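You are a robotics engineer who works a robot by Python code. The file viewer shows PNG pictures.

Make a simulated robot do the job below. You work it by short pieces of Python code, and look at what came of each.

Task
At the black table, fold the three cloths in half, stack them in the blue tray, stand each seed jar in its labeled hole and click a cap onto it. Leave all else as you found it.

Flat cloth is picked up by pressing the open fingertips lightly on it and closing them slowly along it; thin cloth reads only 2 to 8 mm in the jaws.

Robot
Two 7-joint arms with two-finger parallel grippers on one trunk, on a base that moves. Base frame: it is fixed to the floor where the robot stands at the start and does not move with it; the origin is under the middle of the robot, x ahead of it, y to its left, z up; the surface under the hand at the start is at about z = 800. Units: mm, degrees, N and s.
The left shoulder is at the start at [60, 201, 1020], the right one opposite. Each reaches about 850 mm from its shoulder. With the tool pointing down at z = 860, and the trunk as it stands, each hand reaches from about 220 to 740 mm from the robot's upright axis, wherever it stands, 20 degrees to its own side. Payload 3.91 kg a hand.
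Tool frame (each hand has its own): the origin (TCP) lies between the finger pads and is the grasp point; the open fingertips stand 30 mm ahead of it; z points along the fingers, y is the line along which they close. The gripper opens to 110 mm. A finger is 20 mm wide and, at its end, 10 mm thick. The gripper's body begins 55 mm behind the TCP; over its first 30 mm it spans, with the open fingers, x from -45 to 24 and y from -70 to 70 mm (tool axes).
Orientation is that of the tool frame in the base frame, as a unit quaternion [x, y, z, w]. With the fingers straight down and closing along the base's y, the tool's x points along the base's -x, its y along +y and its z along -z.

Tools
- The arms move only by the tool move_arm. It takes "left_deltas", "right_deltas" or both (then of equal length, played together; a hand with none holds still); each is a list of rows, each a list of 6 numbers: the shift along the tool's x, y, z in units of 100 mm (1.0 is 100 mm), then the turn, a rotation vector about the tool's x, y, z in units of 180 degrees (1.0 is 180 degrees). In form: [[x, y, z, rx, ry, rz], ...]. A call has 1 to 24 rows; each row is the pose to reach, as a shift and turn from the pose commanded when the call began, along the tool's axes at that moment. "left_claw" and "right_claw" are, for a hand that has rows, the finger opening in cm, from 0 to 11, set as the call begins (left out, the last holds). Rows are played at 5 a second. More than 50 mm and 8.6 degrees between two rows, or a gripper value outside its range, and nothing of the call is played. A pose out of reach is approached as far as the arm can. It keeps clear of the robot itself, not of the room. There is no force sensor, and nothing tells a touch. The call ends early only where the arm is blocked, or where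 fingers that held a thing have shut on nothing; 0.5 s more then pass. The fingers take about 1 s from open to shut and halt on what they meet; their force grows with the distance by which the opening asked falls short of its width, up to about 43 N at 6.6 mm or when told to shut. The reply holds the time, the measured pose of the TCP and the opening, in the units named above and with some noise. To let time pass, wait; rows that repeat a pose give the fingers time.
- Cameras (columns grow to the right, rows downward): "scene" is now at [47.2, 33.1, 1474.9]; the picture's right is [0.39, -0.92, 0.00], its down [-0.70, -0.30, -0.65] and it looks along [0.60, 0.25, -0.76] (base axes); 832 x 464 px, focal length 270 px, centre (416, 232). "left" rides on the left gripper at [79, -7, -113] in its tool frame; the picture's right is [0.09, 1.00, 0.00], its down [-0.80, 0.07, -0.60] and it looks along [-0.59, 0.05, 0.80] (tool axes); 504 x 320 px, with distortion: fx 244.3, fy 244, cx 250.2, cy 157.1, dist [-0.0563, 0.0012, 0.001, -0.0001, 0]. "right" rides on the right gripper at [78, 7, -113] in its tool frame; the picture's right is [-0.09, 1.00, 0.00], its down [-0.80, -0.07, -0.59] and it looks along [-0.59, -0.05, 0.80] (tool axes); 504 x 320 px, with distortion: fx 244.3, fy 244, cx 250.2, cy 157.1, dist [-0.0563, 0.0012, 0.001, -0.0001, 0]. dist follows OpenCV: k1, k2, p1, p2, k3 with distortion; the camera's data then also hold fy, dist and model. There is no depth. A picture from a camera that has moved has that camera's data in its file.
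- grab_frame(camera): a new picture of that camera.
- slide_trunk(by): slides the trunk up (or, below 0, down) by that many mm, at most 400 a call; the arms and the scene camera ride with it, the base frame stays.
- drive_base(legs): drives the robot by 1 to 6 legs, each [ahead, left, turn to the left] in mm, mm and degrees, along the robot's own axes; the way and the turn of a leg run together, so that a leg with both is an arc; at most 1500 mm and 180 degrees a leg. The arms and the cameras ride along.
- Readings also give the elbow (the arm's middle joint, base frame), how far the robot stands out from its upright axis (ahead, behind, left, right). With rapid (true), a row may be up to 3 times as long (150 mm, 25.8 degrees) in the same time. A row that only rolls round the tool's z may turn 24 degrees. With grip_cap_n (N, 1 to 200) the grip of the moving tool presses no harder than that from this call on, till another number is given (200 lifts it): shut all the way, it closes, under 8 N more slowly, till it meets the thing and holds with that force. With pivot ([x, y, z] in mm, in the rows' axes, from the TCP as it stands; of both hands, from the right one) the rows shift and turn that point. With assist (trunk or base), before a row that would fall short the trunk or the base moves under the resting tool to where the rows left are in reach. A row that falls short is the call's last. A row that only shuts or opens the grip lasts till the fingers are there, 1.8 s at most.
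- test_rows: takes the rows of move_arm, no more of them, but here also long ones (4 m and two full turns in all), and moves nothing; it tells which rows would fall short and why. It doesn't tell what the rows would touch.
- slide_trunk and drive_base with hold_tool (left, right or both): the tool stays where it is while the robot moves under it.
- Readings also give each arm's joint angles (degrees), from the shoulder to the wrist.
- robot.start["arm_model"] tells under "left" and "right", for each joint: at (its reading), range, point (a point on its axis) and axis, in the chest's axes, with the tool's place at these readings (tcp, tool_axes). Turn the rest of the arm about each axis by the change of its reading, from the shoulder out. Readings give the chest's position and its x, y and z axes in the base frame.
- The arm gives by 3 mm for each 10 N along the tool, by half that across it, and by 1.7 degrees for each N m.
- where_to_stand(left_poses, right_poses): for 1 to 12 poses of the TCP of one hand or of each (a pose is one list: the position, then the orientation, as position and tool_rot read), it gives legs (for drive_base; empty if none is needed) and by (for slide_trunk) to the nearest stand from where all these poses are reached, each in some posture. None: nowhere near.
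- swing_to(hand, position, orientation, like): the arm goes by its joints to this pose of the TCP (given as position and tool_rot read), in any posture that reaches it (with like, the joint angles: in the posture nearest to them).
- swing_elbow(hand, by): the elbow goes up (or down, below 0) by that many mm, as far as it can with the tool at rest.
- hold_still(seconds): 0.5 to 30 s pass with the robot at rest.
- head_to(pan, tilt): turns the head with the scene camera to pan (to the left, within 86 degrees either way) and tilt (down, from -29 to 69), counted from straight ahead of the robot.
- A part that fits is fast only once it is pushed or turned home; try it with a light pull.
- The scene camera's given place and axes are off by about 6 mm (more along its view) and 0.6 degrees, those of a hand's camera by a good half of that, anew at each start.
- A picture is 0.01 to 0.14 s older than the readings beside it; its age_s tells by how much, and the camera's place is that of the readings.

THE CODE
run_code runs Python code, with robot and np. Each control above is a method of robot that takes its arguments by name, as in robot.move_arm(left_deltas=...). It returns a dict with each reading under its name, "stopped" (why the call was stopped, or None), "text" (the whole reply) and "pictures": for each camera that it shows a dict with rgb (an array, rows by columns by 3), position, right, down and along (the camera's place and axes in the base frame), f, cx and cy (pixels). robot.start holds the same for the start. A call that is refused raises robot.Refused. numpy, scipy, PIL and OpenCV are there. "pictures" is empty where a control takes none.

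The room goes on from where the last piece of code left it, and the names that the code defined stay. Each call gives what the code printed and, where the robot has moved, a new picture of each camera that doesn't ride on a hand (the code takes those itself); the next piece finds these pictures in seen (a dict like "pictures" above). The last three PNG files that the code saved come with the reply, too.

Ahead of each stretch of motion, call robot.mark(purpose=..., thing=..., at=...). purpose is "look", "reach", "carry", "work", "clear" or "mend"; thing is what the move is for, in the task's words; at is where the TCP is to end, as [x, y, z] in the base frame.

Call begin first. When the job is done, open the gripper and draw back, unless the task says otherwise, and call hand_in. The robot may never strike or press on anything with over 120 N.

Request:
begin()

```text
The code runs in /workdir/runs/start0.
t: 0.0
left_position: [368.9, 395.6, 1053.1]
left_tool_rot: [0.001, 1.0, 0.0, 0.001]
left_grip_width: 110.0
left_joint angles: [16.8, 2.3, -1.2, 96.3, -19.6, 75.5, -14.2]
left_elbow: [73.0, 321.0, 1336.0]
right_position: [444.8, -28.5, 992.4]
right_tool_rot: [0.001, 1.0, -0.001, 0.0]
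right_grip_width: 110.0
right_joint angles: [-34.0, 33.2, -5.4, 90.9, -15.8, 66.8, 36.9]
right_elbow: [214.0, -201.0, 1321.0]
trunk travel left (down, up): [-464.0, 126.0]
robot x, y, heading: [0.0, 3.8, -0.1]
stands out: [500.0, 290.0, 470.0, 300.0]
chest position: [1.5, 0.8, 1019.9]
chest axes: [[1.0, 0.0, -0.0015], [0.0, 1.0, -0.0008], [0.0015, 0.0008, 1.0]]
head pan, tilt: [23.1, 49.4]
at 0 s; pictures: scene
```

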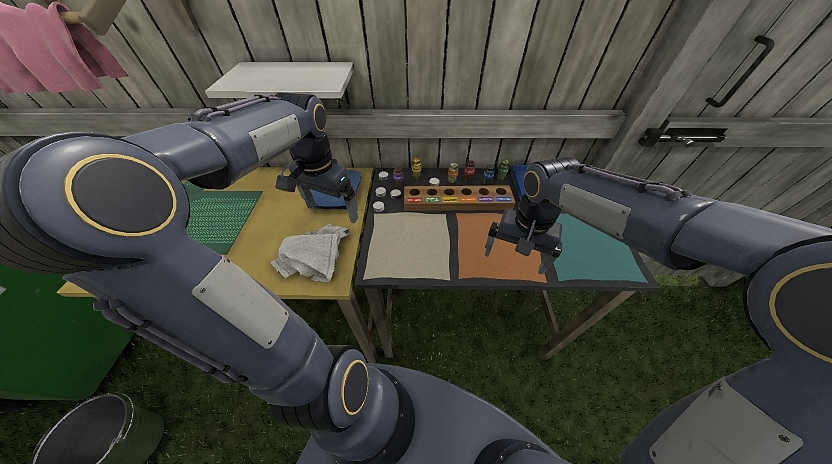

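```python
import cv2, json
from PIL import Image
print(robot.start.keys())
print(robot.start['text'])
print(robot.start['arm_model'])
def save(p,name,scale=1,crop=None):
    a=p['rgb'] if isinstance(p,dict) else p
    if crop: a=a[crop[1]:crop[3],crop[0]:crop[2]]
    if scale!=1: a=cv2.resize(a,None,fx=scale,fy=scale,interpolation=cv2.INTER_CUBIC)
    Image.fromarray(a).save(name)
s=robot.grab_frame(camera='scene'); print(s.keys()); 
S0=s['pictures']['scene']
print({k:v for k,v in S0.items() if k!='rgb'})
L0=robot.grab_frame(camera='left')['pictures']['left']
R0=robot.grab_frame(camera='right')['pictures']['right']
print({k:v for k,v in L0.items() if k!='rgb'})
save(S0,'s.png',4,(340,140,680,310))
save(L0,'l.png',2);save(R0,'r.png',2)
```

```text
dict_keys(['stopped', 'text', 't', 'left_position', 'left_tool_rot', 'left_grip_width', 'left_joint angles', 'left_elbow', 'right_position', 'right_tool_rot', 'right_grip_width', 'right_joint angles', 'right_elbow', 'trunk travel left (down, up)', 'robot x, y, heading', 'stands out', 'chest position', 'chest axes', 'head pan, tilt', 'pictures', 'arm_model'])
t: 0.0
left_position: [368.9, 395.6, 1053.1]
left_tool_rot: [0.001, 1.0, 0.0, 0.001]
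left_grip_width: 110.0
left_joint angles: [16.8, 2.3, -1.2, 96.3, -19.6, 75.5, -14.2]
left_elbow: [73.0, 321.0, 1336.0]
right_position: [444.8, -28.5, 992.4]
right_tool_rot: [0.001, 1.0, -0.001, 0.0]
right_grip_width: 110.0
right_joint angles: [-34.0, 33.2, -5.4, 90.9, -15.8, 66.8, 36.9]
right_elbow: [214.0, -201.0, 1321.0]
trunk travel left (down, up): [-464.0, 126.0]
robot x, y, heading: [0.0, 3.8, -0.1]
stands out: [500.0, 290.0, 470.0, 300.0]
chest position: [1.5, 0.8, 1019.9]
chest axes: [[1.0, 0.0, -0.0015], [0.0, 1.0, -0.0008], [0.0015, 0.0008, 1.0]]
head pan, tilt: [23.1, 49.4]
{'left': {'at': [16.85, 2.33, -1.17, 96.31, -19.6, 75.52, -14.18], 'range': [[-129.0, 129.0], [-84.0, 118.0], [-147.0, 147.0], [2.0, 152.0], [-164.0, 164.0], [-115.0, 115.0], [-172.0, 172.0]], 'point': [[58.7, 145.5, -150.8], [58.5, 200.6, 0.5], [62.3, 236.4, 95.3], [71.1, 319.9, 316.5], [165.0, 343.4, 292.1], [364.6, 393.5, 240.2], [365.0, 393.6, 170.2]], 'axis': [[-0.0014, 0.3421, 0.9397], [-0.2894, 0.8993, -0.3279], [-0.0376, -0.3529, -0.9349], [-0.3088, 0.8939, -0.325], [-0.9405, -0.236, 0.2444], [-0.2434, 0.9699, 0.0002], [-0.0055, -0.0016, 1.0]], 'slides': [False, False, False, False, False, False, False], 'tcp': [365.7, 393.8, 35.2], 'tool_axes': [[-1.0, 0.0016, -0.0055], [0.0016, 1.0, 0.0016], [0.0055, 0.0016, -1.0]]}, 'right': {'at': [-34.01, 33.23, -5.45, 90.92, -15.78, 66.76, 36.91], 'range': [[-129.0, 129.0], [-84.0, 118.0], [-147.0, 147.0], [2.0, 152.0], [-164.0, 164.0], [-115.0, 115.0], [-172.0, 172.0]], 'point': [[58.7, -146.9, -151.0], [58.5, -202.2, 0.1], [104.4, -202.2, 90.6], [211.5, -202.1, 301.5], [285.1, -147.1, 262.3], [441.3, -30.2, 179.1], [441.5, -30.2, 109.1]], 'axis': [[0.0014, 0.3437, -0.9391], [-0.5598, 0.7785, 0.284], [0.4529, 0.0004, 0.8916], [-0.4914, 0.8345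, 0.2493], [0.7366, 0.5509, -0.3924], [-0.5993, 0.8006, -0.0009], [0.0024, 0.0007, -1.0]], 'slides': [False, False, False, False, False, False, False], 'tcp': [441.8, -30.1, -25.9], 'tool_axes': [[-1.0, 0.0016, -0.0024], [0.0016, 1.0, 0.0007], [0.0024, 0.0007, -1.0]]}}
dict_keys(['stopped', 'text', 'taken', 'pictures'])
{'position': array([  47.2,   33.1, 1474.9]), 'right': array([ 3.917e-01, -9.201e-01,  2.000e-04]), 'down': array([-0.6991, -0.2977, -0.6501]), 'along': array([ 0.5982,  0.2545, -0.7598]), 'f': 269.5, 'cx': 416.0, 'cy': 232.0, 'age_s': 0.086}
{'position': array([ 289.5,  388.5, 1165.9]), 'right': array([-0.0878,  0.9962, -0.0019]), 'down': array([0.7994, 0.0716, 0.5965]), 'along': array([ 0.5943,  0.0509, -0.8026]), 'f': 244.3, 'cx': 250.2, 'cy': 157.1, 'fy': 244.0, 'dist': array([-0.0563,  0.0012,  0.001 , -0.0001,  0.    ]), 'model': 'radial', 'age_s': 0.082}
at 0 s; pictures: s.png, l.png, r.png
```

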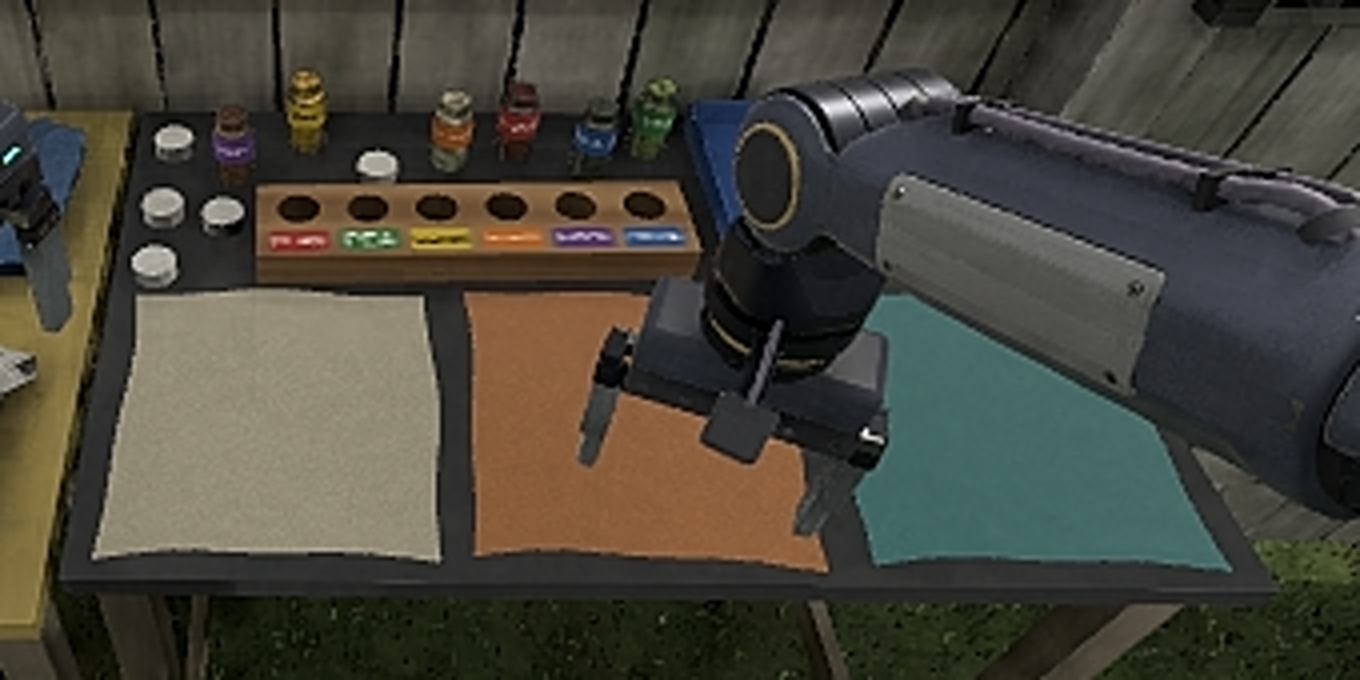

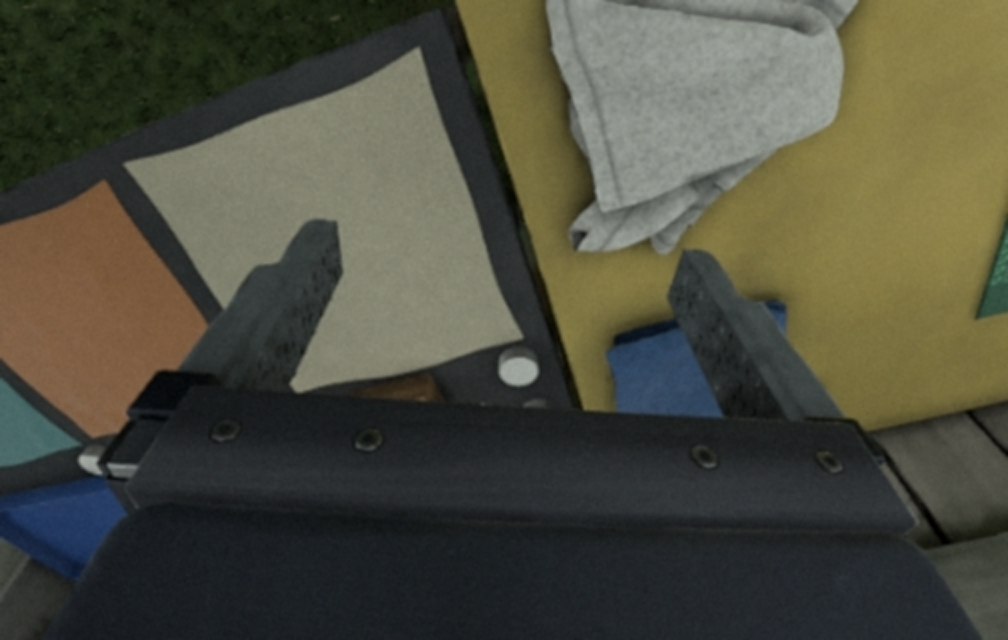

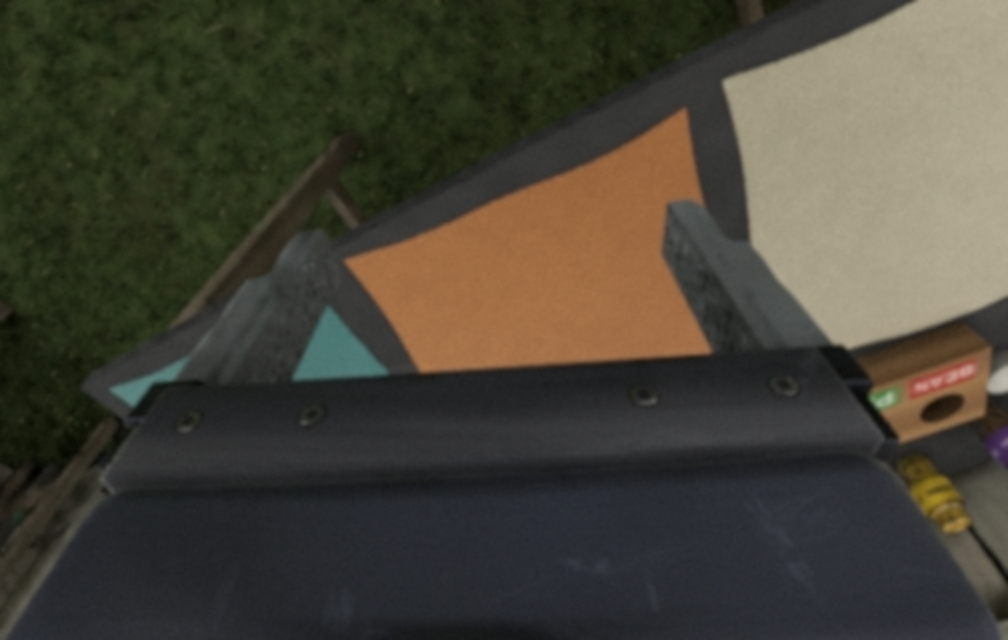

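```python
from scipy.spatial.transform import Rotation as Rot, Slerp
np.set_printoptions(precision=1,suppress=True,linewidth=160)
def ray(p,u,v):
    if 'dist' in p and p.get('dist') is not None:
        K=np.array([[p['f'],0,p['cx']],[0,p['fy'],p['cy']],[0,0,1]])
        x,y=cv2.undistortPoints(np.array([[[u,v]]],float),K,np.array(p['dist']))[0,0]
    else:
        x=(u-p['cx'])/p['f'];y=(v-p['cy'])/p['f']
    d=np.array(p['along'])+x*np.array(p['right'])+y*np.array(p['down'])
    return np.array(p['position'],float),d/np.linalg.norm(d)
def bp(p,u,v,z=800):
    o,d=ray(p,u,v); return o+d*(z-o[2])/d[2]
def proj(p,X):
    X=np.atleast_2d(np.array(X,float))-np.array(p['position'])
    x=X@p['right'];y=X@p['down'];z=X@p['along']
    x=x/z;y=y/z
    if 'dist' in p and p.get('dist') is not None:
        k1,k2,p1,p2,k3=p['dist'];r2=x*x+y*y
        f=1+k1*r2+k2*r2*r2+k3*r2**3
        x,y=x*f+2*p1*x*y+p2*(r2+2*x*x),y*f+p1*(r2+2*y*y)+2*p2*x*y
        return np.stack([p['cx']+p['f']*x,p['cy']+p['fy']*y],-1)
    return np.stack([p['cx']+p['f']*x,p['cy']+p['f']*y],-1)
def tri(obs):
    A=np.zeros((3,3));b=np.zeros(3)
    for p,u,v in obs:
        o,d=ray(p,u,v);M=np.eye(3)-np.outer(d,d);A+=M;b+=M@o
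    X=np.linalg.solve(A,b)
    return X,[np.round(proj(p,X)[0]-[u,v],1) for p,u,v in obs]
def c4(u,v): return 340+(u+.5)/4-.5,140+(v+.5)/4-.5
pts={'tableFL':(60,580),'tableFR':(1275,590),'tableBL':(135,113),'b_nl':(93,557),'b_nr':(441,562),'b_fr':(424,296),'b_fl':(136,296),'o_nl':(475,555),'o_nr':(829,572),'o_fl':(464,292),'t_nl':(874,563),'t_nr':(1232,570),'rackFL':(256,282),'rackFR':(695,276),'trayBL':(690,102)}
for k,(u,v) in pts.items(): print(k,bp(S0,*c4(u,v)))
print(tri([(S0,*c4(93,557)),(L0,420/2,47/2)]))
print(tri([(S0,*c4(441,562)),(L0,124/2,164/2),(R0,723/2,80/2)]))
print(tri([(S0,*c4(475,555)),(L0,107/2,180/2),(R0,687/2,108/2)]))
print(tri([(S0,*c4(829,572)),(R0,344/2,260/2)]))
print(tri([(S0,*c4(136,296)),(L0,523/2,338/2)]))
```

```text
tableFL [330.7 342.  800. ]
tableFR [ 657.7 -446.2  800. ]
tableBL [830.8 558.2 800. ]
b_nl [356.  330.1 800. ]
b_nr [449.9  99.1 800. ]
b_fr [697.1 196.9 800. ]
b_fl [598.3 428.8 800. ]
o_nl [464.9  78.5 800. ]
o_nr [ 550.1 -156.9  800. ]
o_fl [715.5 166.2 800. ]
t_nl [ 570.3 -185.7  800. ]
t_nr [ 664.1 -420.4  800. ]
rackFL [655.2 339.4 800. ]
rackFR [815.2 -16.9 800. ]
trayBL [1075.1   33.3  800. ]
(array([349.1, 333.9, 798.4]), [array([-2.3,  1.8]), array([-2.9,  5.4])])
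(array([438.7, 102. , 804.2]), [array([-2.1,  2.1]), array([-2.9,  0.3]), array([-0.9,  6.4])])
(array([453.4,  82.2, 803.7]), [array([-2.3,  2.1]), array([-2.9,  0.4]), array([-1.3,  6.2])])
(array([ 520.8, -142.6,  831.5]), [array([-2.3,  1. ]), array([-3.3,  3.7])])
(array([609.1, 439. , 779.9]), [array([-0.4,  1.2]), array([-0.1,  2.1])])
at 0 s; pictures: none, as the robot has not moved
```

```python
th=np.radians(22.5)
A_=np.array([np.cos(th),np.sin(th),0]);B_=np.array([-np.sin(th),np.cos(th),0]);Z_=np.array([0,0,1.])
RT=np.stack([A_,B_,Z_],1)
def T(x): return np.array(x,float)@RT
def W(t): return RT@np.array(t,float)
for k,(u,v) in pts.items(): print(k,T(bp(S0,*c4(u,v))))
for uv in [(370,365),(420,372),(470,393),(520,425),(560,462)]:
    print(uv,bp(S0,*uv,z=870),bp(S0,*uv,z=800))
for uv in [(388,358),(549,359),(377,362)]: print('leg',T(bp(S0,*uv,z=0)))
for n,uv in dict(purple=(234,178),yellow=(308,150),orange=(451,168),red=(517,158),blue=(590,170),green=(648,155),c1=(173,150),c2=(162,215),c3=(222,222),c4=(154,273),c5=(377,173)).items(): print(n,T(bp(S0,*c4(*uv))))
save(S0,'s.png',2)
```

```text
tableFL [436.4 189.4 800. ]
tableFR [ 436.9 -663.9  800. ]
tableBL [981.2 197.8 800. ]
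b_nl [455.2 168.7 800. ]
b_nr [453.6 -80.6 800. ]
b_fr [719.4 -84.8 800. ]
b_fl [716.9 167.2 800. ]
o_nl [ 459.6 -105.4  800. ]
o_nr [ 448.2 -355.5  800. ]
o_fl [ 724.6 -120.3  800. ]
t_nl [ 455.8 -389.8  800. ]
t_nr [ 452.6 -642.5  800. ]
rackFL [735.2  62.9 800. ]
rackFR [ 746.7 -327.6  800. ]
trayBL [1006.  -380.6  800. ]
(370, 365) [151.5 181.2 870. ] [163.6 198.4 800. ]
(420, 372) [179.9  80.6 870. ] [195.3  86.1 800. ]
(470, 393) [183.7 -23.6 870. ] [199.5 -30.2 800. ]
(520, 425) [ 170.  -121.8  870. ] [ 184.2 -139.7  800. ]
(560, 462) [ 144.2 -192.9  870. ] [ 155.5 -219.1  800. ]
leg [463.6 160.3   0. ]
leg [ 466.9 -666.5    0. ]
leg [443.9 214.9   0. ]
purple [877.9  89.9 800. ]
yellow [922.   18.3 800. ]
orange [ 895.2 -122.2  800. ]
red [ 911.4 -188.7  800. ]
blue [ 893.5 -258.   800. ]
green [ 917.4 -319.4  800. ]
c1 [920.6 153.  800. ]
c2 [823.3 154.6 800. ]
c3 [814.1  97.7 800. ]
c4 [745.7 154.3 800. ]
c5 [886.8 -49.3 800. ]
at 0 s; pictures: s.png
```

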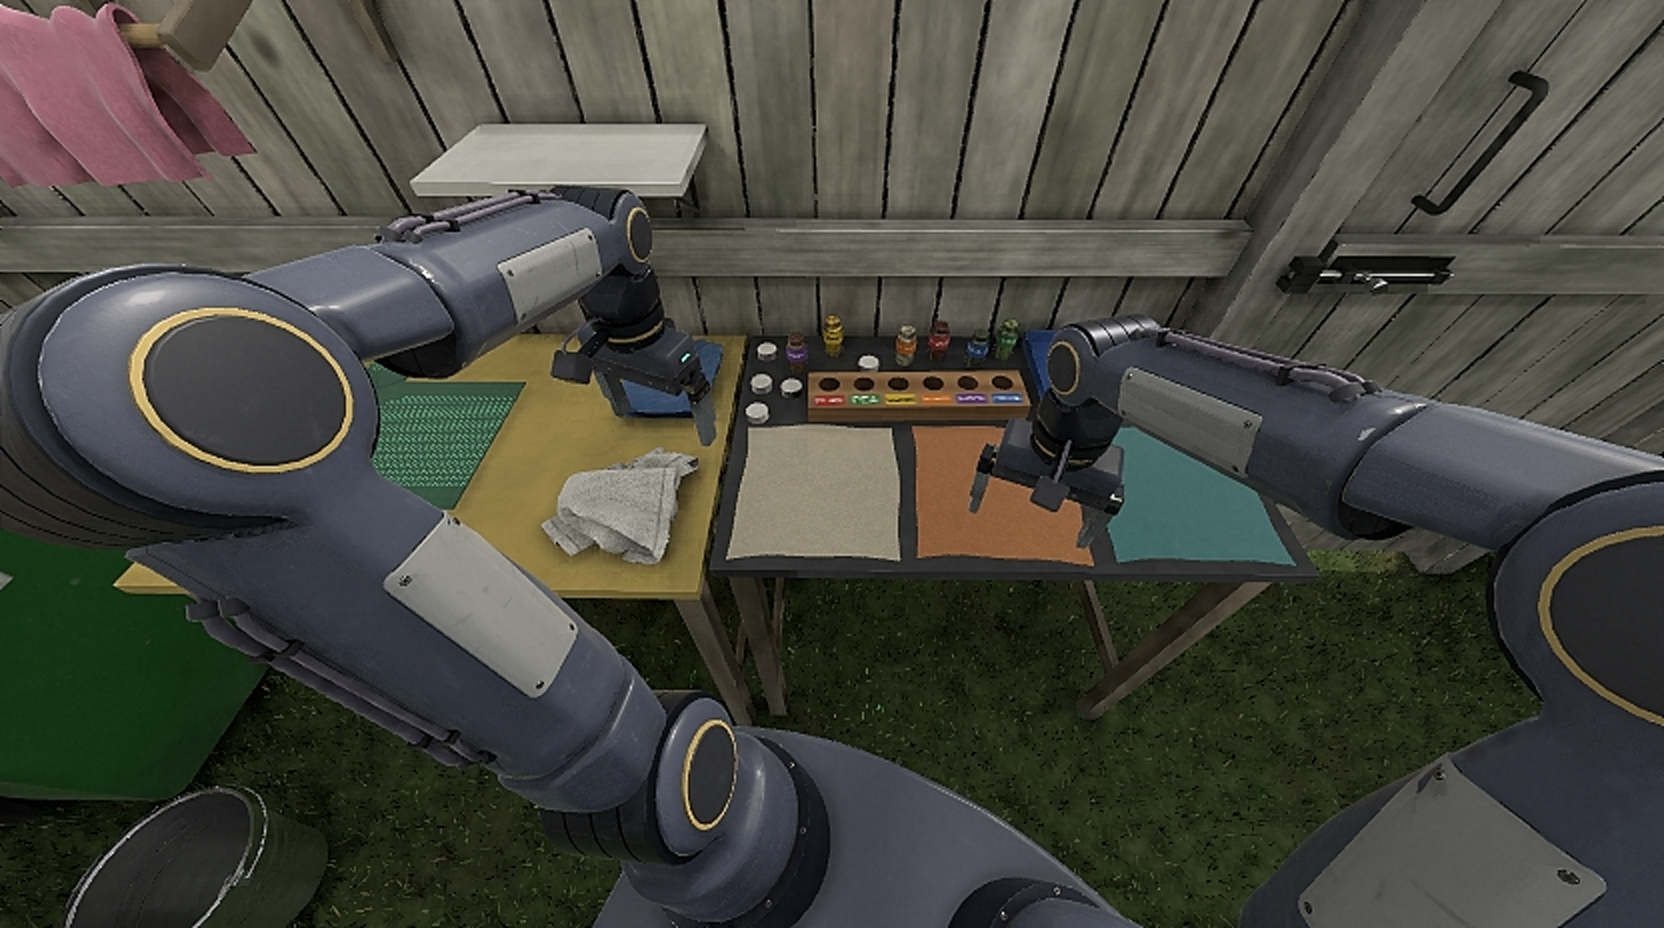

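```python
def leg_to(a,b,hd,cur):
    x,y,h=cur
    d=W([a,b,0])[:2]-[x,y]; dh=np.radians(hd-h); ang=np.radians(h)+dh/2
    v=np.array([[np.cos(ang),np.sin(ang)],[-np.sin(ang),np.cos(ang)]])@d
    if abs(dh)>1e-4: v=v*(dh/2)/np.sin(dh/2)
    return [float(v[0]),float(v[1]),float(hd-h)]
lg=leg_to(185,-255,22.5,(0,0,0)); print(lg)
robot.mark(purpose='reach',thing='the three cloths on the black table',at=W([630,-283,992]).tolist())
r=robot.drive_base(legs=[lg]); print(r['text'])
r=robot.head_to(pan=0,tilt=52); print(r['text'])
print(T([*r['robot x, y, heading'][:2],0]),T(r['chest position']))
```

```text
[232.68555609655078, -215.38986419092572, 22.5]
t: 2.5
left_position: [463.3, 338.1, 1053.1]
left_tool_rot: [-0.193, 0.981, 0.0, 0.001]
left_grip_width: 110.0
left_joint angles: [16.9, 2.4, -1.2, 96.1, -19.5, 75.6, -14.3]
left_elbow: [218.0, 156.0, 1336.0]
right_position: [694.7, -25.7, 992.4]
right_tool_rot: [-0.193, 0.981, -0.001, -0.001]
right_grip_width: 110.0
right_joint angles: [-34.0, 33.3, -5.4, 90.9, -15.8, 66.9, 36.9]
right_elbow: [546.0, -273.0, 1321.0]
trunk travel left (down, up): [-464.0, 126.0]
robot x, y, heading: [270.1, -168.2, 22.3]
stands out: [500.0, 290.0, 470.0, 300.0]
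chest position: [273.7, -167.3, 1019.8]
chest axes: [[0.9248, 0.3805, -0.0017], [-0.3805, 0.9248, -0.0007], [0.0013, 0.0014, 1.0]]
head pan, tilt: [23.1, 49.4]
t: 3.7
left_position: [463.1, 338.0, 1053.2]
left_tool_rot: [-0.193, 0.981, 0.0, 0.001]
left_grip_width: 110.0
left_joint angles: [16.9, 2.4, -1.2, 96.2, -19.6, 75.6, -14.3]
left_elbow: [218.0, 156.0, 1336.0]
right_position: [694.4, -25.8, 992.5]
right_tool_rot: [-0.193, 0.981, -0.001, -0.001]
right_grip_width: 110.0
right_joint angles: [-34.0, 33.2, -5.4, 90.9, -15.8, 66.9, 36.9]
right_elbow: [546.0, -273.0, 1321.0]
trunk travel left (down, up): [-464.0, 126.0]
robot x, y, heading: [270.2, -168.2, 22.3]
stands out: [500.0, 290.0, 470.0, 300.0]
chest position: [273.6, -167.4, 1019.9]
chest axes: [[0.9248, 0.3805, -0.0015], [-0.3805, 0.9248, -0.0008], [0.0011, 0.0013, 1.0]]
head pan, tilt: [0.1, 52.0]
[ 185.3 -258.8    0. ] [ 188.7 -259.4 1019.9]
at 4 s; pictures: scene
```

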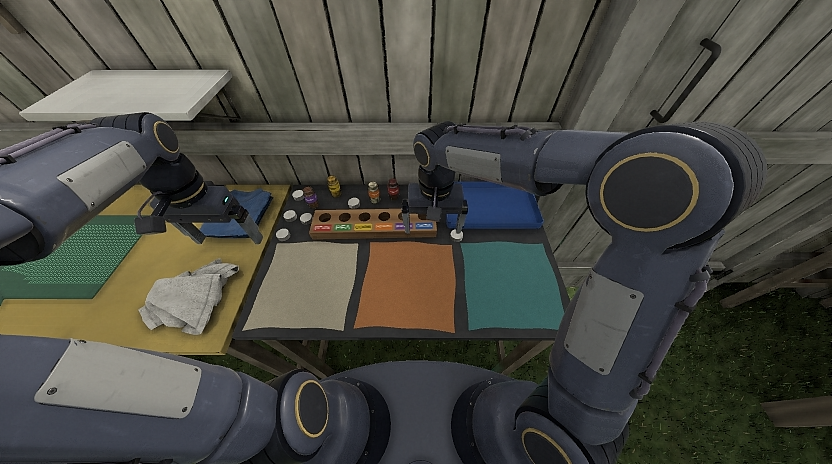

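```python
def G(c): return robot.grab_frame(camera=c)['pictures'][c]
def Gavg(c,n=4):
    ps=[G(c) for _ in range(n)]
    p=dict(ps[0]); p['rgb']=np.mean([q['rgb'].astype(float) for q in ps],0).round().astype(np.uint8)
    for k in ['position','right','down','along']: p[k]=np.mean([q[k] for q in ps],0)
    return p
S1=Gavg('scene');L1=Gavg('left');R1=Gavg('right')
save(S1,'s.png',4,(220,170,590,350))
save(L1,'l.png',3);save(R1,'r.png',3)
```

```text
at 4 s; pictures: s.png, l.png, r.png
```

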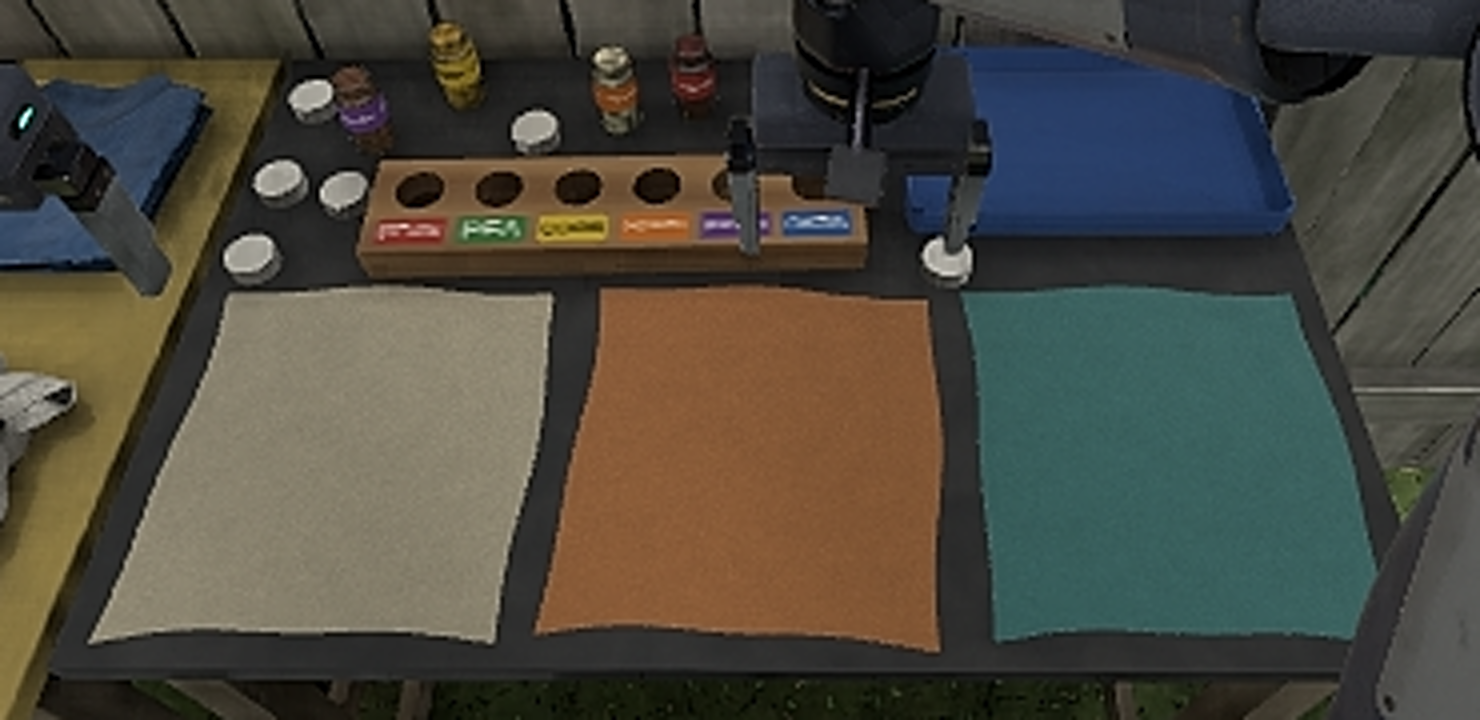

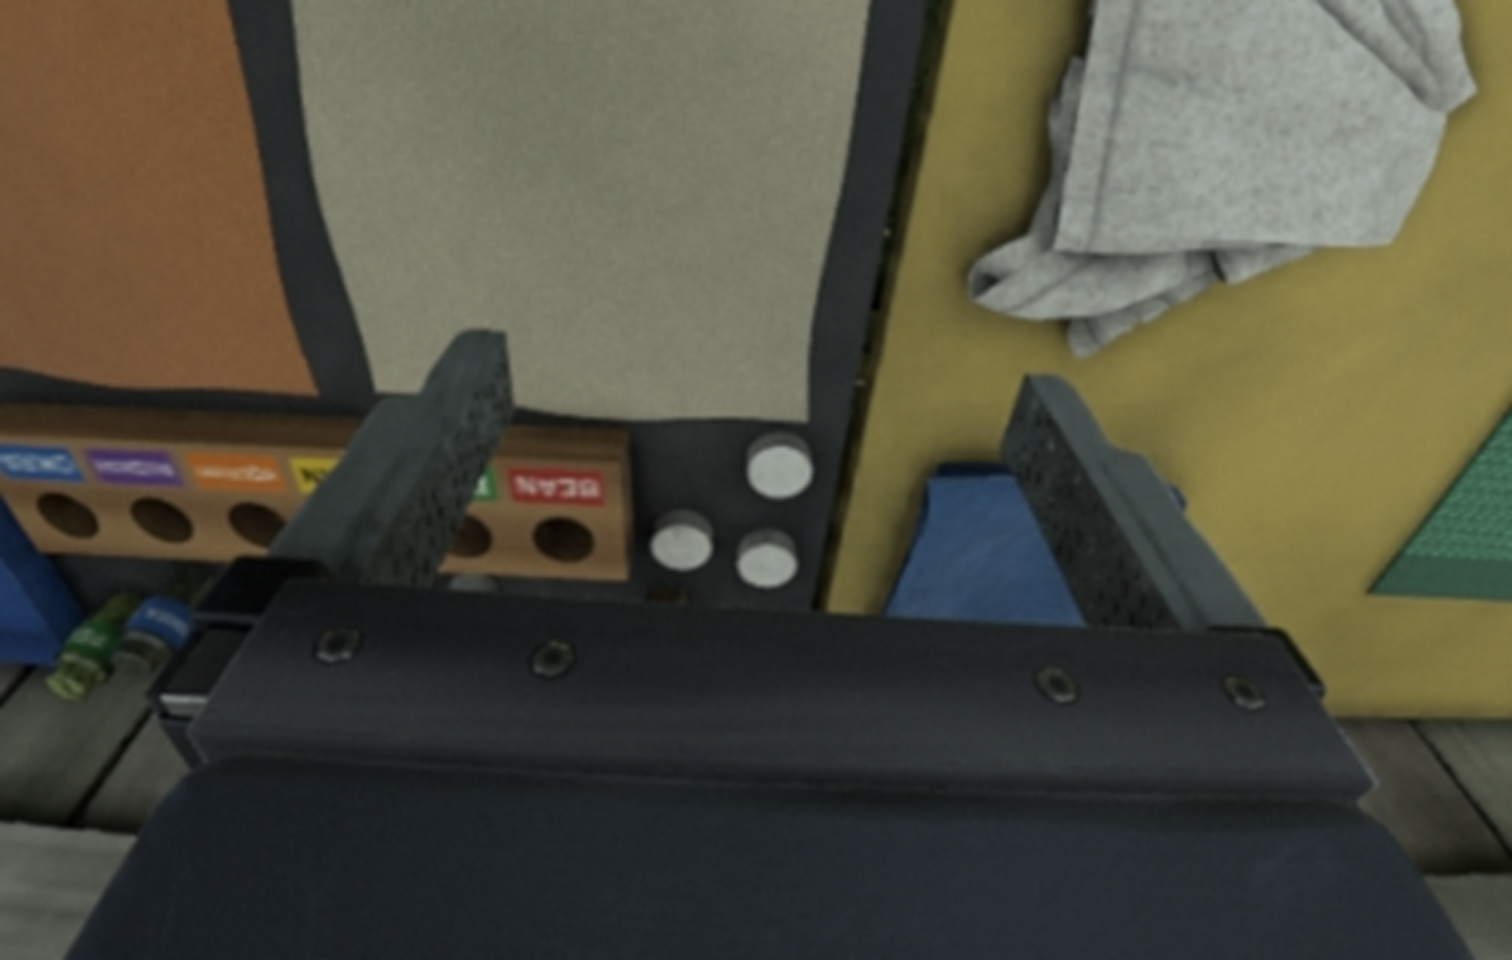

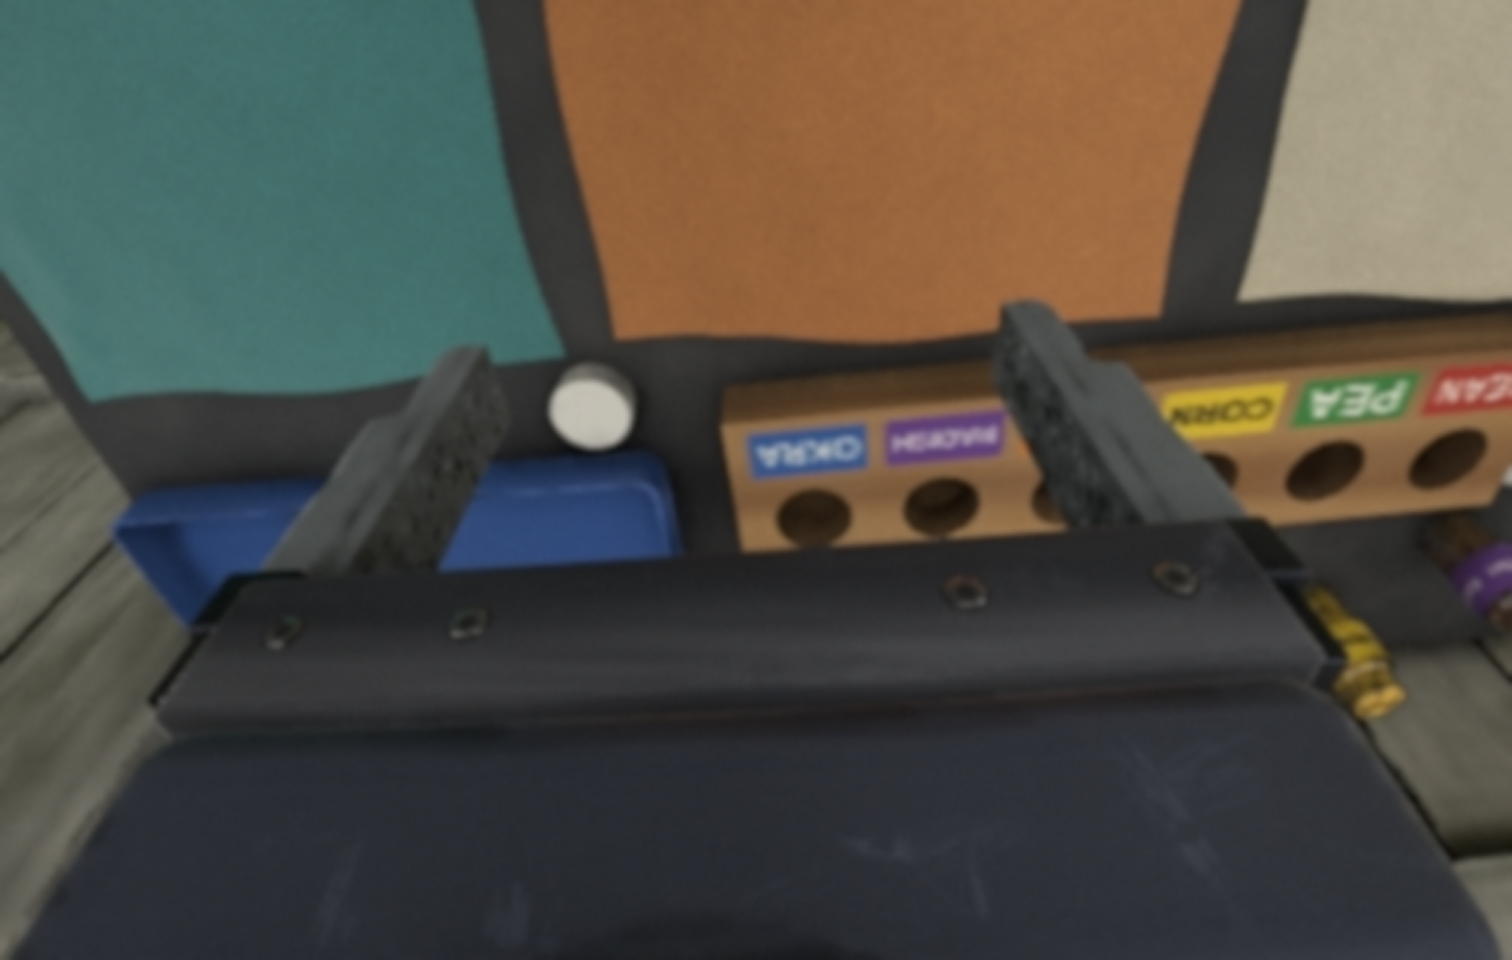

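```python
from scipy.optimize import least_squares
def un(u,v,s,o=(0,0)): return (o[0]+(u+.5)/s-.5,o[1]+(v+.5)/s-.5)
OBS=[]
def addobs(cam,p,d,s,o=(0,0),sig=0.6):
    for k,(u,v) in d.items(): OBS.append((cam,p,k,np.array(un(u,v,s,o)),sig))
addobs('scene',S0,dict(b_nl=(93,557),b_nr=(441,562),b_fr=(424,296),b_fl=(136,296),o_nl=(475,555),o_nr=(829,572),o_fl=(464,292),t_nl=(874,563),t_nr=(1232,570),h1=(299,208),h2=(368,208),h3=(436,207),h4=(506,207),h5=(574,206),h6=(644,205),c1=(173,138),c2=(162,202),c3=(222,210),c4=(154,260),c5=(377,161)),4,(340,140),0.4)
addobs('scene',S1,dict(b_nl=(89,643),b_nr=(495,642),b_fr=(553,295),b_fl=(227,294),o_nl=(535,633),o_nr=(940,653),o_fr=(928,299),o_fl=(601,289),t_nl=(996,641),t_fl=(963,291),t_fr=(1291,294),h1=(420,189),h2=(499,188),h3=(578,187),h4=(657,185),c1=(312,96),c2=(279,178),c3=(342,187),c4=(250,253),c5=(535,127)),4,(220,170),0.4)
addobs('left',L1,dict(b_fl=(808,422),b_fr=(375,392),o_fl=(318,396),c4=(779,471),c3=(681,547),c2=(767,565),h1=(563,540),h5=(162,520),h6=(68,515)),3)
addobs('right',R1,dict(t_fr=(89,404),t_fl=(566,358),o_fr=(616,340),o_fl=(1161,317),b_fr=(1236,301),h6=(814,518),h5=(942,506),h2=(1325,470),h1=(1448,459),c6=(591,413)),3)
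addobs('left',L0,dict(b_nl=(420,47),b_nr=(124,164),o_nl=(107,180),b_fl=(523,338),c4=(518,372)),2)
addobs('right',R0,dict(b_nr=(723,80),o_nl=(687,108),o_nr=(344,260),t_nl=(329,305),t_nr=(109,389),h1=(942,408)),2)
CAL={c:np.zeros(6) for c in ['scene','left','right']}
def fix(p,c,cal=None):
    x=(cal or CAL)[c]; M=np.stack([p['right'],p['down'],p['along']],1)
    U,_,Vt=np.linalg.svd(M); M=U@Vt
    q=dict(p); q['position']=np.array(p['position'])+M@x[:3]
    M2=M@Rot.from_rotvec(np.radians(x[3:6])).as_matrix()
    q['right'],q['down'],q['along']=M2.T
    return q
def BA(OBS,verbose=True):
    names=sorted({o[2] for o in OBS}); 
    grp=lambda k:{'b':0,'o':0,'t':0,'h':1,'c':2}[k[0]]
    z0=[801,845,815]
    x0=np.concatenate([np.zeros(18),z0]+[next(bp(o[1],*o[3],z0[grp(k)])[:2] for o in OBS if o[2]==k) for k in names])
    def unpack(x):
        cal={c:x[6*i:6*i+6] for i,c in enumerate(['scene','left','right'])}
        P={k:np.array([x[21+2*i],x[22+2*i],x[18+grp(k)]]) for i,k in enumerate(names)}
        return cal,P
    def f(x):
        cal,P=unpack(x); r=[];cache={}
        for c,p,k,uv,sig in OBS:
            if id(p) not in cache: cache[id(p)]=fix(p,c,cal)
            r+=list((proj(cache[id(p)],P[k])[0]-uv)/sig)
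        r+=list(x[0:3]/[4,4,6])+list(x[3:6]/.5)
        for j in (6,12): r+=list(x[j:j+3]/[2.5,2.5,3.5])+list(x[j+3:j+6]/.3)
        return np.array(r)
    s=least_squares(f,x0,loss='soft_l1')
    cal,P=unpack(s.x); cov=np.linalg.inv(s.jac.T@s.jac)
    if verbose:
        print('rms',np.sqrt(np.mean(s.fun**2)),'z',s.x[18:21],np.sqrt(np.diag(cov))[18:21])
        for c in cal: print(c,np.round(cal[c],2).tolist())
        for k in names: print(k,T(P[k]))
    return cal,P,s
cal,P,s=BA(OBS); CAL.update(cal)
for i,o in enumerate(OBS):
    e=s.fun[2*i:2*i+2]*o[4]
    if np.abs(e).max()>0.9: print(o[0],o[2],e)
```

```text
rms 1.4988007204241824 z [799.9 833.2 814.1] [2.7 2.9 3.3]
scene [-5.85, 0.57, -5.52, -0.5, -0.29, -0.11]
left [-2.77, -0.73, 2.26, 0.05, 0.1, 0.08]
right [-0.45, 2.4, 0.8, -0.47, 0.05, 0.23]
b_fl [706.7 177.5 799.9]
b_fr [707.8 -73.9 799.9]
b_nl [444.3 179.3 799.9]
b_nr [444.6 -71.6 799.9]
c1 [906.6 162.  814.1]
c2 [811.8 163.7 814.1]
c3 [801.2 107.9 814.1]
c4 [734.9 163.1 814.1]
c5 [871.1 -37.  814.1]
c6 [ 732.5 -375.   814.1]
h1 [783.4  36.8 833.2]
h2 [784.6 -25.3 833.2]
h3 [786.5 -86.6 833.2]
h4 [ 788.1 -148.9  833.2]
h5 [ 789.3 -211.1  833.2]
h6 [ 791.1 -273.4  833.2]
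o_fl [ 713.  -108.4  799.9]
o_fr [ 703.  -358.9  799.9]
o_nl [450.6 -95.4 799.9]
o_nr [ 439.4 -345.7  799.9]
t_fl [ 710.1 -384.9  799.9]
t_fr [ 708.9 -637.3  799.9]
t_nl [ 448.8 -380.5  799.9]
t_nr [ 444.3 -631.1  799.9]
right t_nl [-6.5 -8.5]
at 4 s; pictures: none, as the robot has not moved
```

```python
OBS=[o for o in OBS if not(o[0]=='right' and o[2]=='t_nl')]
cal,P,s=BA(OBS); CAL.update(cal)
def topview(p,c,z=800,a=(420,1000),b=(-680,220),s=1.5,grid=50,name=None):
    q=fix(p,c)
    aa=a[1]-np.arange(int((a[1]-a[0])*s))/s; bb=b[1]-np.arange(int((b[1]-b[0])*s))/s
    AA,BB=np.meshgrid(aa,bb,indexing='ij')
    X=np.stack([AA,BB,np.full_like(AA,z)],-1).reshape(-1,3)@RT.T
    uv=proj(q,X).astype(np.float32)
    d=X-q['position']; zz=d@q['along']; bad=(zz<1)|(np.hypot(d@q['right'],d@q['down'])>2.2*zz); uv[bad]=-10
    uv=uv.reshape(*AA.shape,2)
    im=cv2.remap(p['rgb'],uv[...,0],uv[...,1],cv2.INTER_CUBIC)
    if grid:
        ov=im.copy()
        for g in range(int(np.ceil(a[0]/grid))*grid,int(a[1]),grid):
            y=int(round((a[1]-g)*s)); cv2.line(ov,(0,y),(im.shape[1],y),(255,255,255),1); cv2.putText(im,str(g),(2,y-2),0,.4,(255,255,0),1);cv2.putText(ov,str(g),(2,y-2),0,.4,(255,255,0),1)
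        for g in range(int(np.ceil(b[0]/grid))*grid,int(b[1]),grid):
            x=int(round((b[1]-g)*s)); cv2.line(ov,(x,0),(x,im.shape[0]),(255,255,255),1); cv2.putText(im,str(g),(x+2,12),0,.4,(255,255,0),1);cv2.putText(ov,str(g),(x+2,12),0,.4,(255,255,0),1)
        im=cv2.addWeighted(im,.75,ov,.25,0)
    if name: Image.fromarray(im).save(name)
    return im
topview(S1,'scene',name='top.png')
fS1=fix(S1,'scene');fR1=fix(R1,'right');fL1=fix(L1,'left');fS0=fix(S0,'scene')
print(tri([(fS1,*un(1293,207,4,(220,170))),(fR1,*un(117,527,3))]))
for uv in [(1293,207),(908,205),(950,47),(1190,47)]: print(T(bp(fS1,*un(*uv,4,(220,170)),z=825)))
for uv in [(1285,232),(918,234)]: print(T(bp(fS1,*un(*uv,4,(220,170)),z=800)))
print(T(bp(fS0,*c4(690,102),z=825)))
```

```text
rms 0.4699095696600101 z [800.1 833.5 814.4] [2.6 2.8 3.3]
scene [-6.26, 0.86, -5.96, -0.48, -0.29, -0.1]
left [-2.5, -0.76, 1.85, 0.05, 0.11, 0.08]
right [0.03, 2.06, 0.59, -0.53, 0.05, 0.19]
b_fl [706.5 177.9 800.1]
b_fr [707.5 -73.6 800.1]
b_nl [444.1 179.7 800.1]
b_nr [444.5 -71.2 800.1]
c1 [906.4 162.4 814.4]
c2 [811.5 164.  814.4]
c3 [800.9 108.3 814.4]
c4 [734.6 163.5 814.4]
c5 [870.8 -36.7 814.4]
c6 [ 732.5 -374.4  814.4]
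h1 [783.   37.2 833.5]
h2 [784.2 -25.  833.5]
h3 [786.2 -86.3 833.5]
h4 [ 787.7 -148.5  833.5]
h5 [ 789.  -210.6  833.5]
h6 [ 790.8 -273.   833.5]
o_fl [ 712.7 -108.1  800.1]
o_fr [ 702.9 -358.4  800.1]
o_nl [450.4 -95.  800.1]
o_nr [ 439.3 -345.3  800.1]
t_fl [ 710.1 -384.4  800.1]
t_fr [ 708.9 -636.8  800.1]
t_nl [ 446.7 -380.   800.1]
t_nr [ 444.3 -630.8  800.1]
(array([ 963.1, -301.6,  822.7]), [array([-0. ,  0.3]), array([-0. ,  0.7])])
[ 773.9 -646.3  825. ]
[ 775.4 -345.4  825. ]
[ 957.6 -394.6  825. ]
[ 957.8 -607.1  825. ]
[ 768.7 -647.8  800. ]
[ 766.1 -355.   800. ]
[ 955.9 -351.2  825. ]
at 4 s; pictures: top.png
```

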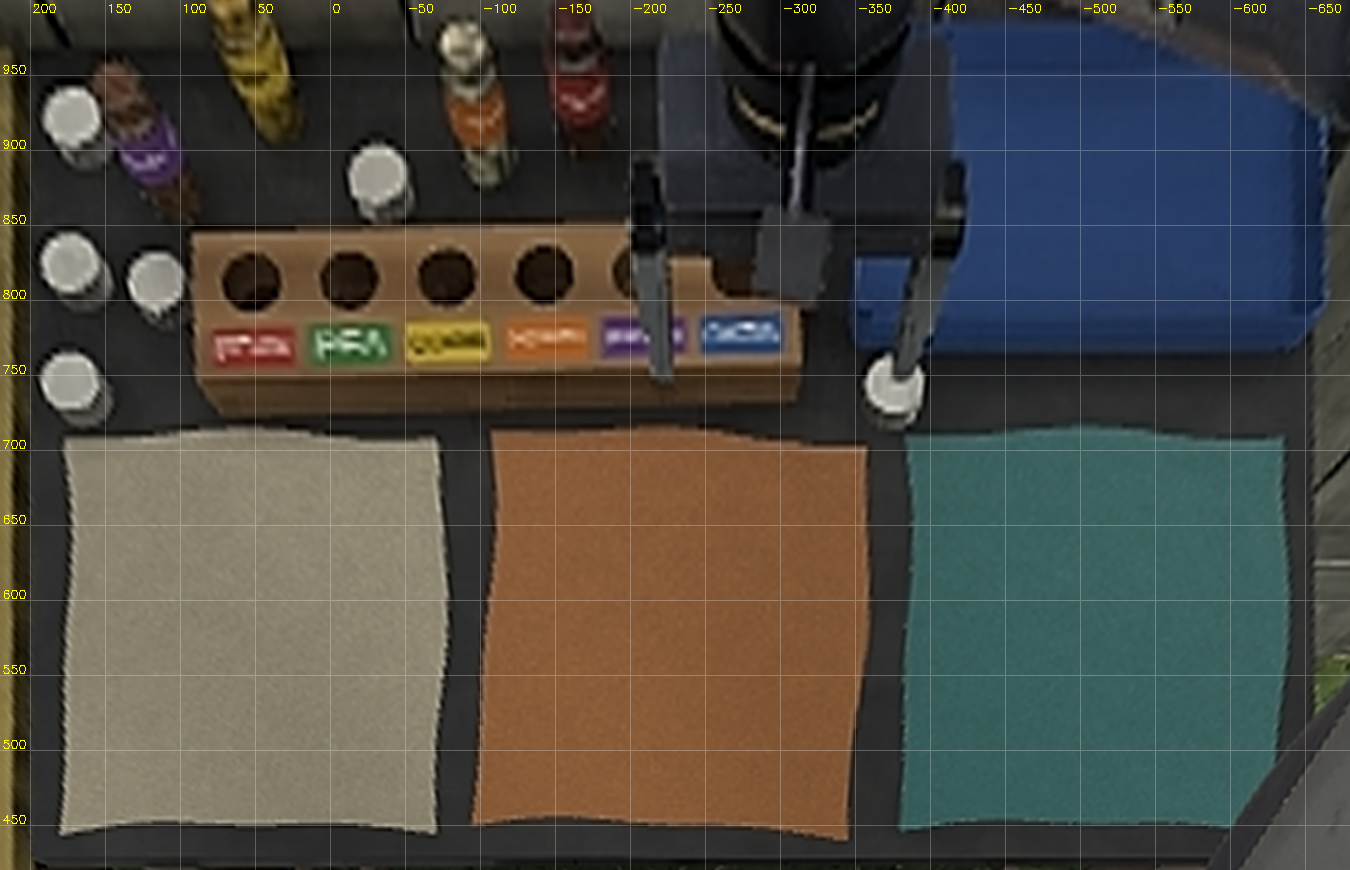

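```python
R_DOWN=np.diag([-1.,1,-1])
def ori(yaw=0,pitch=0,roll=0):
    return (Rot.from_euler('x',roll,degrees=True)*Rot.from_euler('y',-pitch,degrees=True)*Rot.from_euler('z',yaw,degrees=True)).as_matrix()@R_DOWN
def meas(r,h): return T(r[h+'_position']), RT.T@Rot.from_quat(r[h+'_tool_rot']).as_matrix()
CMD={h:meas(r,h) for h in ['left','right']}
LAST=r
def tip(p,R): return (np.array(p,float)-30*R[:,2],R)   # pose from fingertip point
def rows_of(h,poses,start=None):
    p0,R0=start or CMD[h]
    return [list(map(float,np.r_[R0.T@(p-p0)/100,Rot.from_matrix(R0.T@R).as_rotvec()/np.pi])) for p,R in poses]
from scipy.interpolate import PchipInterpolator, CubicSpline
def dense(start,wps,N=400,smooth=True):
    P=np.array([start[0]]+[w[0] for w in wps],float); Rs=Rot.from_matrix(np.array([start[1]]+[w[1] for w in wps]))
    d=[max(np.linalg.norm(P[i+1]-P[i])/50,np.degrees((Rs[i].inv()*Rs[i+1]).magnitude())/8.6,1e-3) for i in range(len(P)-1)]
    return P,Rs,np.array(d)
def plan(paths,step=40,ang=7.5,n=None,ease=0.5,starts=None):
    hs=list(paths); D={h:dense((starts or CMD)[h],paths[h]) for h in hs}
    d=np.max([D[h][2] for h in hs],0); s=np.r_[0,np.cumsum(d)]
    F={h:(PchipInterpolator(s,D[h][0]) if len(s)>2 else (lambda t,P=D[h][0]:P[0]+np.outer(t/s[-1],P[1]-P[0])),Slerp(s,D[h][1])) for h in hs}
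    for k in range(n or 1,80):
        u=np.arange(k+1)/k; t=np.clip(((1-ease)*u+ease*(3*u*u-2*u**3))*s[-1],0,s[-1]); ok=True; out={}
        for h in hs:
            P=F[h][0](t);R=F[h][1](t)
            if np.linalg.norm(np.diff(P,axis=0),axis=1).max()>step or np.degrees((R[:-1].inv()*R[1:]).magnitude()).max()>ang: ok=False
            out[h]=[(P[i],R[i].as_matrix()) for i in range(1,k+1)]
        if ok: return out
    raise Exception('too long')
def report(r):
    for h in ['left','right']:
        p,R=meas(r,h); e=Rot.from_matrix(R@CMD[h][1].T).as_rotvec()
        print(h,p,'err',p-CMD[h][0],np.round(np.degrees(e),1),'w',r[h+'_grip_width'],'q',np.round(r[h+'_joint angles']).astype(int).tolist())
    print('t',r['t'],'stopped',r['stopped'],'chest',T(r['chest position']))
def play(pl,claw=None,quiet=False,**kw):
    global LAST
    n=len(next(iter(pl.values())))
    for i in range(0,n,24):
        a={h+'_deltas':rows_of(h,pl[h][i:i+24]) for h in pl}
        if claw and i==0:
            for h in claw: a[h+'_claw']=claw[h]/10
        r=robot.move_arm(**a,**kw); LAST=r
        for h in pl: CMD[h]=pl[h][i:i+24][-1]
        if r['stopped']: print('STOPPED',r['text']); break
    if not quiet: report(r)
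    return r
def go(paths,claw=None,step=45,ang=8,n=None,ease=.5,**kw): return play(plan(paths,step,ang,n,ease),claw,**kw)
def test(paths):
    r=robot.test_rows(**{h+'_deltas':rows_of(h,paths[h]) for h in paths}); print(r['text'])
def mark(purpose,thing,p): robot.mark(purpose=purpose,thing=thing,at=[float(x) for x in W(p)])
YAW={'left':-90,'right':90}
def two(a,z,bl,br,pitch=0,al=0):
    return {'left':tip([a+al,bl,z],ori(-90,pitch)),'right':tip([a-al,br,z],ori(90,pitch))}
def seq(*L): return {h:[x[h] for x in L] for h in L[0]}
print(CMD)
L=[]
for bl,br in [(160,-62),(-116,-340),(-398,-622)]:
    L+=[two(577,860,bl,br),two(577,800,bl,br),two(665,925,bl,br,10),two(520,814,bl,br,30),two(490,850,bl,br,30)]
L+=[two(930,950,-385,-609,40),two(800,830,-385,-609,25)]
test(seq(*L))
```

```text
{'left': (array([ 557.2,  135.1, 1053.2]), array([[-1.,  0.,  0.],
       [ 0.,  1., -0.],
       [-0., -0., -1.]])), 'right': (array([ 631.7, -289.6,  992.5]), array([[-1.,  0., -0.],
       [ 0.,  1., -0.],
       [ 0., -0., -1.]]))}
left hand would fall short: row 10 (row 10: joint 4 at its end (1 is at the shoulder); short by 31.0 mm and 0.0 degrees; no clear posture reaches the last pose from here; it does with the base 71.0 mm ahead and 71.0 to the left; it does with the tool turned by [26.0, -12.0, 9.0] degrees about the base axes; with assist the robot looks for a place from which the rows are in reach)
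at 4 s; pictures: scene
```

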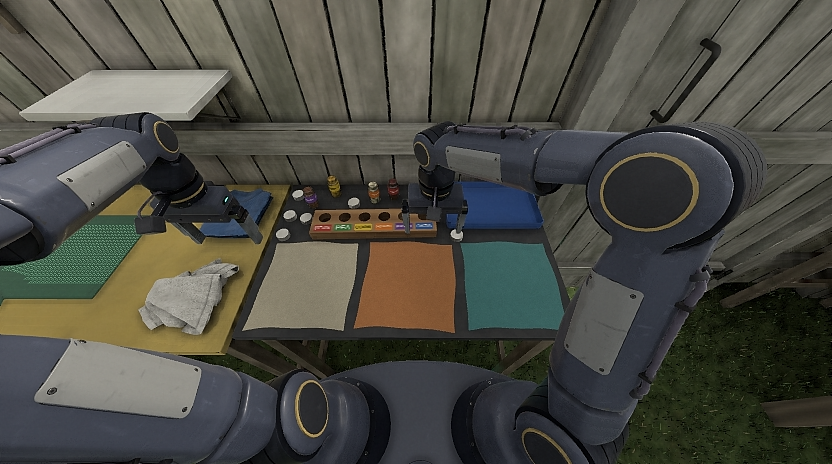

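```python
L=[]
for bl,br in [(160,-62),(-116,-340),(-398,-622)]:
    L+=[two(577,860,bl,br),two(577,800,bl,br),two(685,925,bl,br,10),two(550,814,bl,br,25),two(535,850,bl,br,20)]
L+=[two(930,950,-385,-609,45),two(800,830,-385,-609,25)]
test(seq(*L))
```

```text
every row is in reach
at 4 s; pictures: scene
```

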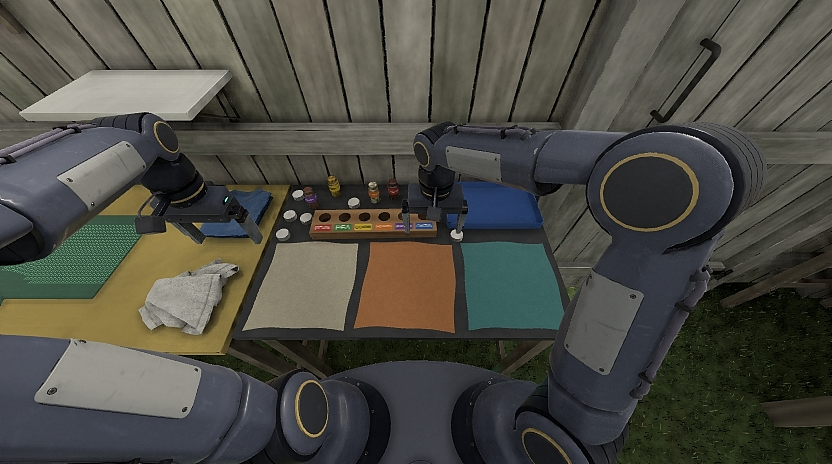

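```python
mark('reach','beige cloth',[577,160,830])
r=go(seq(two(577,825,160,-62)),claw={'left':50,'right':50},ease=.4)
L2=Gavg('left');R2=Gavg('right');S2=Gavg('scene')
save(L2,'l.png',3);save(R2,'r.png',3);save(S2,'s.png',4,(220,170,590,350))
```

```text
left [575.8 159.9 856.2] err [-1.2 -0.1  1.2] [ 0.2  0.1 -0.1] w 49.7 q [32, 23, 2, 105, -27, 44, -101]
right [576.1 -62.9 856.1] err [-0.9 -0.9  1.1] [-0.2  0.1 -0.1] w 49.7 q [-41, 66, 16, 75, -32, 60, -20]
t 7.7 stopped None chest [ 188.9 -258.6 1019.9]
at 8 s; pictures: scene, l.png, r.png, s.png
```

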